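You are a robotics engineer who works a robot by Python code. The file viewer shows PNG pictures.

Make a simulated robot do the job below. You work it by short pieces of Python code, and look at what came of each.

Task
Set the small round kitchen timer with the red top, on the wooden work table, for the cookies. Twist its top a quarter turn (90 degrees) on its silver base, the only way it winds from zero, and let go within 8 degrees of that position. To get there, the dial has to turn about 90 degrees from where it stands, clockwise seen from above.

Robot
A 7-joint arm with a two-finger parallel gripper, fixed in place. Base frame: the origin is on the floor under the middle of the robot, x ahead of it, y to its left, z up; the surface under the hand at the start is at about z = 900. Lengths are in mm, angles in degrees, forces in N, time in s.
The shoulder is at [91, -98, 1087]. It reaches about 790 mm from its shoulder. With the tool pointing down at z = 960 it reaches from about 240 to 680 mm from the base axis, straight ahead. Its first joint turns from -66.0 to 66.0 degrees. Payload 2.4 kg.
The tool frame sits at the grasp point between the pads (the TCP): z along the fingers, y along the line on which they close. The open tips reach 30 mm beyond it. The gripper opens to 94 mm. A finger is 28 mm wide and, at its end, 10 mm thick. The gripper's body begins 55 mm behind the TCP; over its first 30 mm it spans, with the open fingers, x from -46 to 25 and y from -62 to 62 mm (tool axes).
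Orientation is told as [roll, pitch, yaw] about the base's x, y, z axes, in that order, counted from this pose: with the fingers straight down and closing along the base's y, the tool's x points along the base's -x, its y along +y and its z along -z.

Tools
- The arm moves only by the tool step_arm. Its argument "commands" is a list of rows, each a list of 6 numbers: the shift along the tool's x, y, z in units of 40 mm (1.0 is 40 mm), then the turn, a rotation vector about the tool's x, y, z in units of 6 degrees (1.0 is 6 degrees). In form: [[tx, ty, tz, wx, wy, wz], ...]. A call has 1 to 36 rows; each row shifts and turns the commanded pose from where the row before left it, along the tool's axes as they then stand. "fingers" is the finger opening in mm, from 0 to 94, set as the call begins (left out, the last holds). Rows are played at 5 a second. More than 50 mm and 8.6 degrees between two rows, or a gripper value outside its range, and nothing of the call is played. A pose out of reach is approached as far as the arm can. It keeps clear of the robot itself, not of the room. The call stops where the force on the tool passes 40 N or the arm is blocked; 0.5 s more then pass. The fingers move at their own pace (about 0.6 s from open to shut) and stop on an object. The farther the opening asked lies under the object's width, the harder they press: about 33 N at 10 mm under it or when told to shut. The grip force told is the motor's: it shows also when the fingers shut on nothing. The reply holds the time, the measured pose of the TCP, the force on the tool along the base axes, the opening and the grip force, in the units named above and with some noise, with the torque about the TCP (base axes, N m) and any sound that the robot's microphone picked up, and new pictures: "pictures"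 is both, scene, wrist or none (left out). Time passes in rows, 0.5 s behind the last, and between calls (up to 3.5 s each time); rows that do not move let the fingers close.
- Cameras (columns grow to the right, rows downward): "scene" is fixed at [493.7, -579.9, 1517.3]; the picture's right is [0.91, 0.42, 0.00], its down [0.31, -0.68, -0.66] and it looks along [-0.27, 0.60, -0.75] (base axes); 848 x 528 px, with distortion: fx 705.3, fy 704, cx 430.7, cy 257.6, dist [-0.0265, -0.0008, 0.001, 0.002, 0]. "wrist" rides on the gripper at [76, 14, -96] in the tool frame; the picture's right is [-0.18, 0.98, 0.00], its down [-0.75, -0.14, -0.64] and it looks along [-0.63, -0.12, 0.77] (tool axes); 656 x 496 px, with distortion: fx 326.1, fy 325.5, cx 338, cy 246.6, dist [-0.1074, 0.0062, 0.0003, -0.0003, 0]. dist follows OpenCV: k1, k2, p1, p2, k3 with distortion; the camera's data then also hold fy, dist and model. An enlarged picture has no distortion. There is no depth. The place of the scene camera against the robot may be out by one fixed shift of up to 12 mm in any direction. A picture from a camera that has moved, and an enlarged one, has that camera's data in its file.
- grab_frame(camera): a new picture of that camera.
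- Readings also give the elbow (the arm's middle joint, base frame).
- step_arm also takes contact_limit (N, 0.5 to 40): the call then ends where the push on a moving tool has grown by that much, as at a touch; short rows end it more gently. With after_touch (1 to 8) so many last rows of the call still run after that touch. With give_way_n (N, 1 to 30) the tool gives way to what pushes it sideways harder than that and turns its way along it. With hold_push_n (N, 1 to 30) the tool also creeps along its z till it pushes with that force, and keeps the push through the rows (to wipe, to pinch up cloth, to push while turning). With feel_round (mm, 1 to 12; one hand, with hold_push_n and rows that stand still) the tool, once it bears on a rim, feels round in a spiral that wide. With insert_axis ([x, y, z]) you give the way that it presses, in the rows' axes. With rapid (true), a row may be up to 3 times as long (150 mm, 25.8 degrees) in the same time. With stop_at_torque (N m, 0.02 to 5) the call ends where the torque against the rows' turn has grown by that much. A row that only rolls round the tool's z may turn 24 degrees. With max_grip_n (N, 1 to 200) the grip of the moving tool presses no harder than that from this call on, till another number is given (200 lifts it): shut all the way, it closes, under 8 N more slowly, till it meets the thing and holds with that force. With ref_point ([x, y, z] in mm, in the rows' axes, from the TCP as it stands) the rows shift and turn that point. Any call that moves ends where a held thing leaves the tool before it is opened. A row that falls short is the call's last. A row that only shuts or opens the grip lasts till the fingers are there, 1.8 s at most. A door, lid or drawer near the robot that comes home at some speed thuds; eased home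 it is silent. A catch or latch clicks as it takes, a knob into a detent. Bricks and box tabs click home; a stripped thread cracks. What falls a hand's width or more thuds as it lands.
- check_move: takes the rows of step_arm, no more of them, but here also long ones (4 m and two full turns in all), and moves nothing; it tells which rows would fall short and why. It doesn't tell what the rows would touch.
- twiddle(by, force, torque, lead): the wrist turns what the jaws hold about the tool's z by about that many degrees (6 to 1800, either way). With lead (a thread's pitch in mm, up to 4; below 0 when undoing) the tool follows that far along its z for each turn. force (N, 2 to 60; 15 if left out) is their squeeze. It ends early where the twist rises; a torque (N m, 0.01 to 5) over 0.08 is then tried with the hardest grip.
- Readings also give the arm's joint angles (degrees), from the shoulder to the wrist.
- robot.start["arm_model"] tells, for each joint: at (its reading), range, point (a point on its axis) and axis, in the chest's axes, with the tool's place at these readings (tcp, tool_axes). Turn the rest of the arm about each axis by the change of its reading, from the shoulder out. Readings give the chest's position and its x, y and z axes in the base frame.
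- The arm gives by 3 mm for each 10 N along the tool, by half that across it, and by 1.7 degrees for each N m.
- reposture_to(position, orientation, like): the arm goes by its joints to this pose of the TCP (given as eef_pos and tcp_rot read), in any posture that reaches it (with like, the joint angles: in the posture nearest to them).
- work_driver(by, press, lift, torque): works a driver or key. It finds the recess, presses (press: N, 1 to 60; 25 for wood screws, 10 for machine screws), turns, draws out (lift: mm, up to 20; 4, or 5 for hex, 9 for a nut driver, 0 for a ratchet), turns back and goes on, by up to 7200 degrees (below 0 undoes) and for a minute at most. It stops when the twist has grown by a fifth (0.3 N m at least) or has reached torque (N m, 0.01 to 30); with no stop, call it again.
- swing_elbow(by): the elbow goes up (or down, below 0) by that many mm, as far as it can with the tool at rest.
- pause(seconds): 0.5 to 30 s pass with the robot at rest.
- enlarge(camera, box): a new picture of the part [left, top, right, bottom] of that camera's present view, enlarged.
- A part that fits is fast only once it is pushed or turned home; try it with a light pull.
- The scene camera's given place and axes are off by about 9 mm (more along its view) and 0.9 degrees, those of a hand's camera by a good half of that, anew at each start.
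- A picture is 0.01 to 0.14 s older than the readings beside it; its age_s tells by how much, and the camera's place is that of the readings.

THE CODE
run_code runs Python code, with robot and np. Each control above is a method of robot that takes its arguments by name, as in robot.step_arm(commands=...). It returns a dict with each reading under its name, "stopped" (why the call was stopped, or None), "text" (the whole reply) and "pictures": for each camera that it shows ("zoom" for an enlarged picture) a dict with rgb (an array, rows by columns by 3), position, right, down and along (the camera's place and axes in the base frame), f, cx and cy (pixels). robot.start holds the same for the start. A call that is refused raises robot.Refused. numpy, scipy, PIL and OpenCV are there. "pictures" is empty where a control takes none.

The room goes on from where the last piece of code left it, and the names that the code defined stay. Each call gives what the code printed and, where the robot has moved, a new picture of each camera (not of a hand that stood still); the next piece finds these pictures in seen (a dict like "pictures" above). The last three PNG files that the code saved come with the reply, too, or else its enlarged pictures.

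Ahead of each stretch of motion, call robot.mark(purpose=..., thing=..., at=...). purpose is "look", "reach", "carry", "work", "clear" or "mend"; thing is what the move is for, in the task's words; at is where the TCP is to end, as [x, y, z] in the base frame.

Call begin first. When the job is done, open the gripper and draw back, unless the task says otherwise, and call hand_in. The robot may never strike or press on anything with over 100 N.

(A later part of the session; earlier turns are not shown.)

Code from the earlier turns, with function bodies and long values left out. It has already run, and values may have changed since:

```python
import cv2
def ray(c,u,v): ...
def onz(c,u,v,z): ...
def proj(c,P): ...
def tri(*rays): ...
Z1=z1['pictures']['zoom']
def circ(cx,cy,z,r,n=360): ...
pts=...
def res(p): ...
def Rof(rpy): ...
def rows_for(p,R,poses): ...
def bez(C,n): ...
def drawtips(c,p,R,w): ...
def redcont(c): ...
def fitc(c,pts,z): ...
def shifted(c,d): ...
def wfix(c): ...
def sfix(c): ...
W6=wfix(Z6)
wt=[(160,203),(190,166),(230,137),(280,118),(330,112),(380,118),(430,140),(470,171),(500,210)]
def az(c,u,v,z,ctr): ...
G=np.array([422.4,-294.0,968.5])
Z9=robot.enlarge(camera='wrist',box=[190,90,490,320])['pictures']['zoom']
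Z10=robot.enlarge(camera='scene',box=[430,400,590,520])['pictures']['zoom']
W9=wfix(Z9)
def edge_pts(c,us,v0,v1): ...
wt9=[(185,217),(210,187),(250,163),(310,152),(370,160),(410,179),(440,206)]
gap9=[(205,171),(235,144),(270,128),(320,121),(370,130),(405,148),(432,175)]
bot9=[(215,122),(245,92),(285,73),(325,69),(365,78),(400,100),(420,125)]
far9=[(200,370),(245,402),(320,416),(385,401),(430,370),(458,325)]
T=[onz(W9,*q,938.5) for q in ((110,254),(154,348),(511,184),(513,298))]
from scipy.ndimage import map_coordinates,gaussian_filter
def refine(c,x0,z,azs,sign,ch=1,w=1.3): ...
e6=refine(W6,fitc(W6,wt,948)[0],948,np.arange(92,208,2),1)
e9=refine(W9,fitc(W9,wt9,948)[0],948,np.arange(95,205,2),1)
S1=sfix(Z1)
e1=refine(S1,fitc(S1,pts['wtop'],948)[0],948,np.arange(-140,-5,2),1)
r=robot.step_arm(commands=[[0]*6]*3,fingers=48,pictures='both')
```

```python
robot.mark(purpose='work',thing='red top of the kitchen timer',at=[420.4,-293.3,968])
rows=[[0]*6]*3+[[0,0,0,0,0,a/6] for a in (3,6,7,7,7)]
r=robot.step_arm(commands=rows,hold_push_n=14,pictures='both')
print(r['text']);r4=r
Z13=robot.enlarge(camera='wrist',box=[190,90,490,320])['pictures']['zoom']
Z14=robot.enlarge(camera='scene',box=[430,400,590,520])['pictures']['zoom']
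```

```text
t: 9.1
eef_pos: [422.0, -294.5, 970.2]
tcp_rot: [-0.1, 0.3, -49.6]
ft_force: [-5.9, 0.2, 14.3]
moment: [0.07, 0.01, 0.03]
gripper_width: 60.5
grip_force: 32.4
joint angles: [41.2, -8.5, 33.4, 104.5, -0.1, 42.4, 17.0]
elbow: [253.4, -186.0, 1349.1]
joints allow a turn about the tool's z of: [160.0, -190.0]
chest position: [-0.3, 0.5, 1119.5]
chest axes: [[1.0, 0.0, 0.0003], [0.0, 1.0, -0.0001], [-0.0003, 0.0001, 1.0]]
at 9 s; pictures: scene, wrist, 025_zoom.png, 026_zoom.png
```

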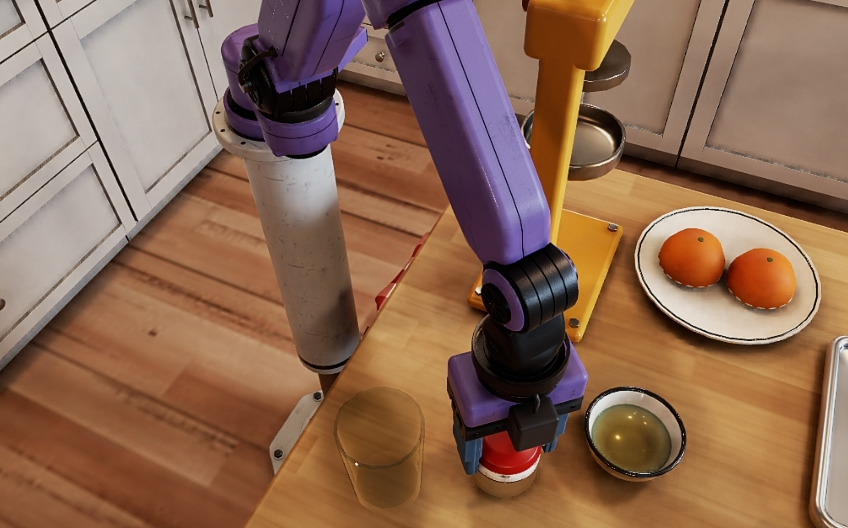

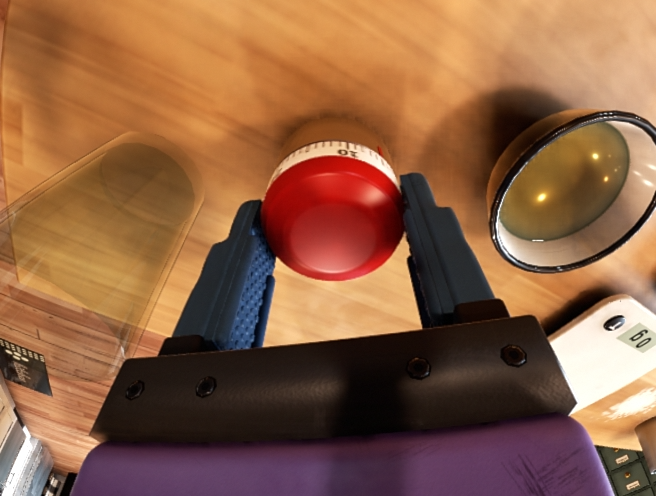

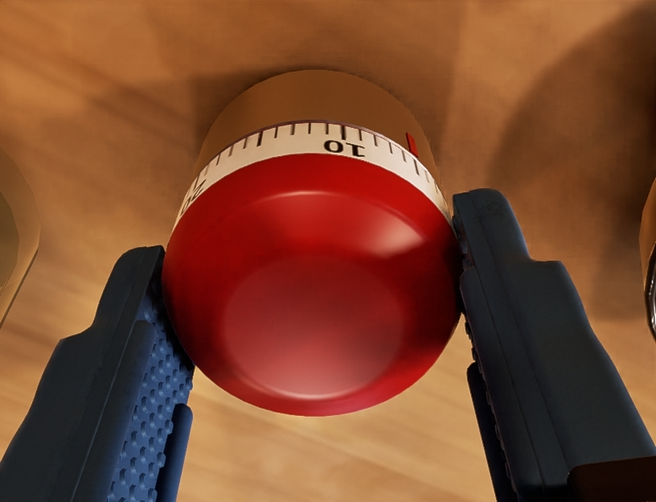

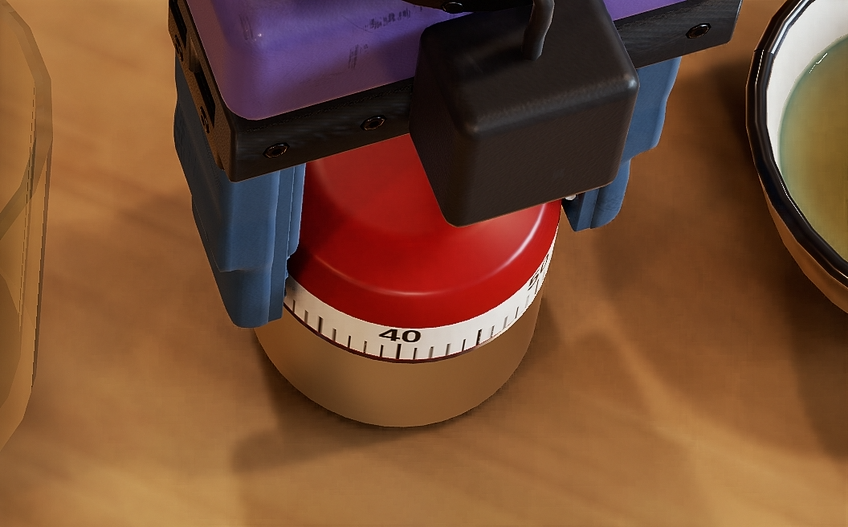

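```python
robot.mark(purpose='work',thing='red top of the kitchen timer',at=[421.3,-294.5,970])
p=np.array(r['eef_pos']);cum=np.cumsum([4,7,8,8,8,8,8,6,3.5])
poses=[(p+np.array([-0.7,0,0])*min(1,c/20),[0,0,-50-c]) for c in cum]
r=robot.step_arm(commands=rows_for(p,Rof([0,0,-50]),poses),hold_push_n=14,pictures='both')
print(r['text']);r5=r
Z15=robot.enlarge(camera='wrist',box=[255,100,415,220])['pictures']['zoom']
Z16=robot.enlarge(camera='scene',box=[430,400,590,520])['pictures']['zoom']
```

```text
t: 11.2
eef_pos: [419.8, -294.6, 968.6]
tcp_rot: [-0.1, 0.0, -110.4]
ft_force: [-4.6, 0.9, 16.6]
moment: [0.18, 0.03, 0.0]
gripper_width: 60.5
grip_force: 32.9
joint angles: [33.2, 2.4, 33.1, 105.0, 0.0, 42.1, 74.7]
elbow: [258.7, -178.7, 1348.7]
joints allow a turn about the tool's z of: [100.0, -250.0]
chest position: [-0.3, 0.5, 1119.5]
chest axes: [[1.0, 0.0, 0.0003], [0.0, 1.0, -0.0001], [-0.0003, 0.0001, 1.0]]
at 11 s; pictures: scene, wrist, 029_zoom.png, 030_zoom.png
```

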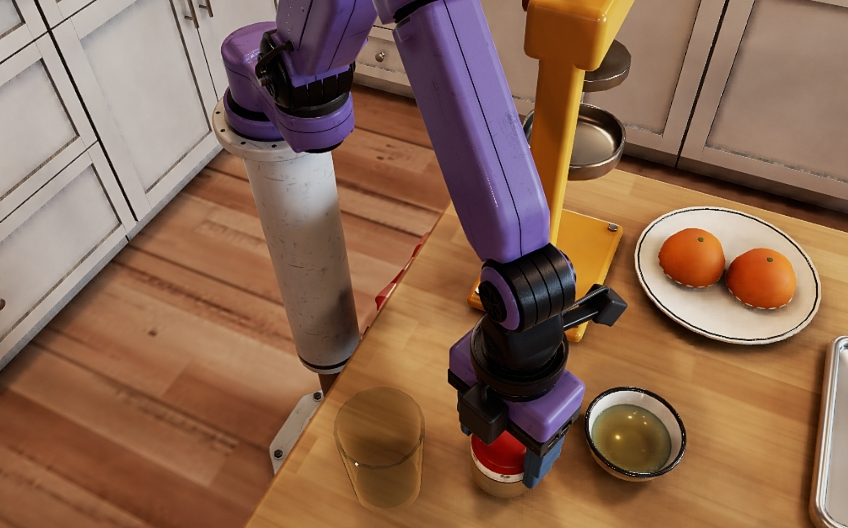

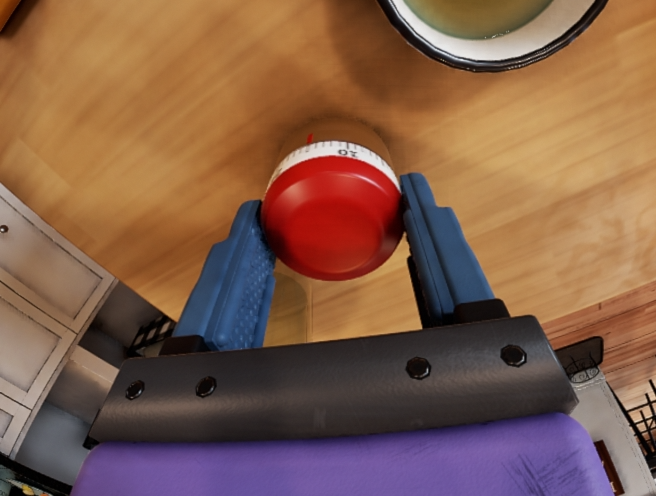

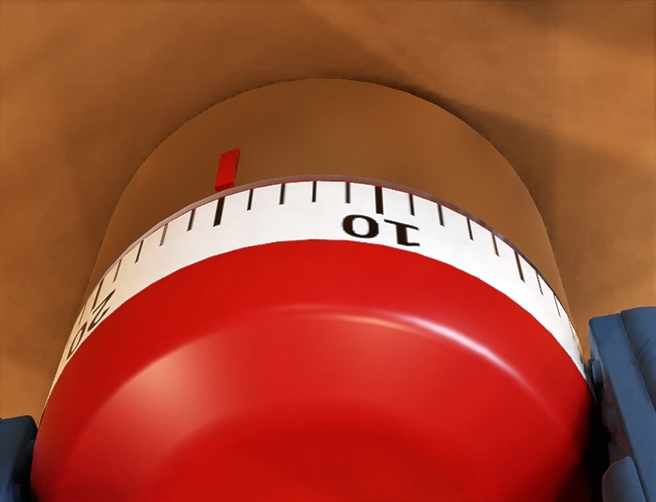

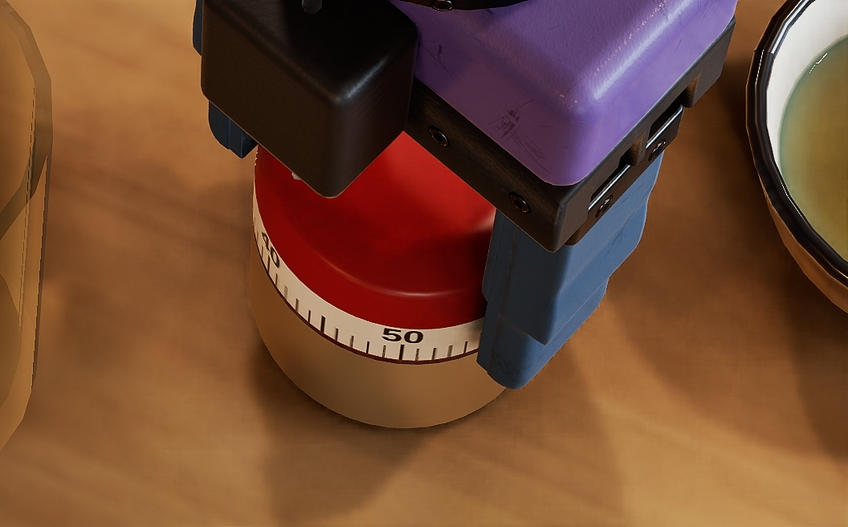

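```python
robot.mark(purpose='clear',thing='red top of the kitchen timer',at=[420,-294.5,1058])
r=robot.step_arm(commands=[[0,0,-4/40,0,0,0]]+[[0]*6]*2,fingers=84)
print(r['text'])
if r['gripper_width']>78 and not r['stopped']:
    r=robot.step_arm(commands=[[0,0,-d/40,0,0,0] for d in (7,16,22,22,16,7)],pictures='both')
    print(r['text'])
Z17=robot.enlarge(camera='wrist',box=[265,60,405,190])['pictures']['zoom']
Z18=robot.enlarge(camera='scene',box=[440,390,580,510])['pictures']['zoom']
```

```text
t: 11.9
eef_pos: [422.0, -293.6, 968.3]
tcp_rot: [-0.1, 0.0, -110.5]
ft_force: [0.4, 0.2, -0.1]
mean force: [-0.7, -0.23, 1.2]
moment: [-0.02, -0.03, 0.0]
gripper_width: 84.4
grip_force: 0.1
joint angles: [33.1, 2.4, 33.3, 105.0, 0.1, 41.9, 74.8]
elbow: [262.3, -178.4, 1349.5]
joints allow a turn about the tool's z of: [100.0, -250.0]
chest position: [-0.0, 0.4, 1119.5]
chest axes: [[1.0, 0.0, 0.0], [0.0, 1.0, 0.0], [0.0, 0.0, 1.0]]
t: 13.5
eef_pos: [421.2, -293.4, 1057.0]
tcp_rot: [-0.1, 0.0, -110.5]
ft_force: [-0.9, 0.4, 0.0]
moment: [-0.01, 0.01, -0.03]
gripper_width: 84.4
grip_force: 0.0
joint angles: [32.7, 3.1, 23.2, 99.1, 0.1, 57.8, 74.7]
elbow: [226.1, -154.6, 1377.7]
joints allow a turn about the tool's z of: [100.0, -250.0]
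chest position: [-0.0, 0.4, 1119.5]
chest axes: [[1.0, 0.0, 0.0], [0.0, 1.0, 0.0], [0.0, 0.0, 1.0]]
at 14 s; pictures: scene, wrist, 034_zoom.png, 035_zoom.png
```

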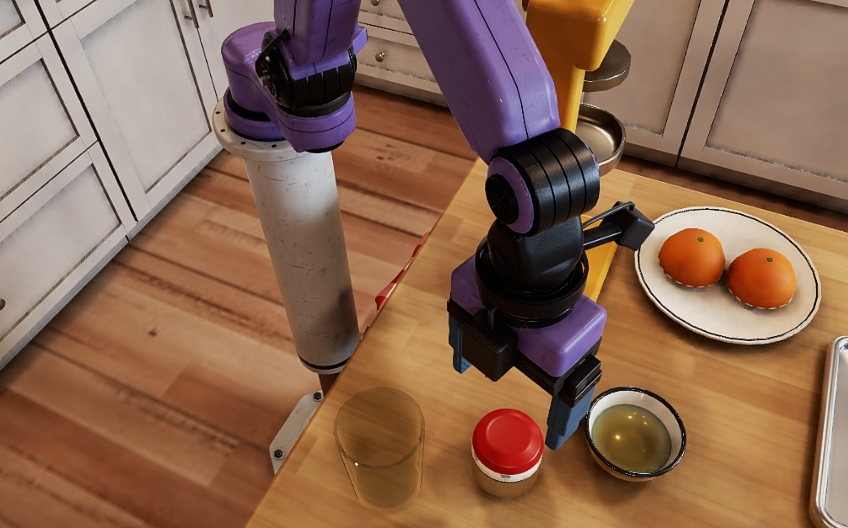

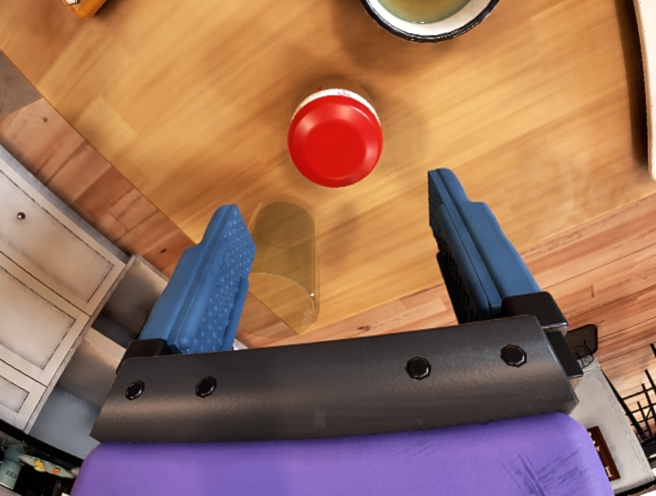

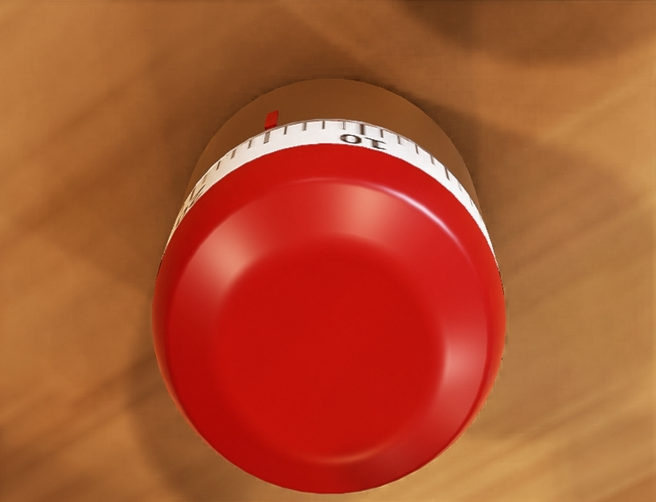

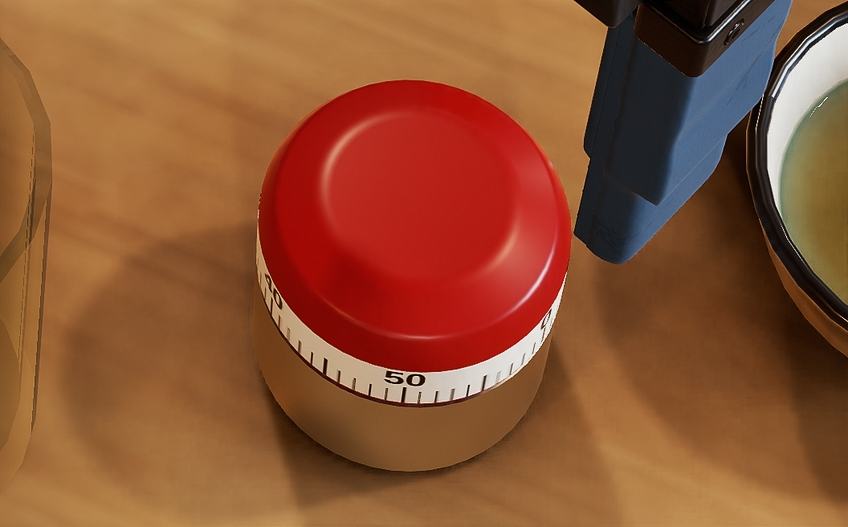

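Request:
hand_in()

```text
Handed in.
```

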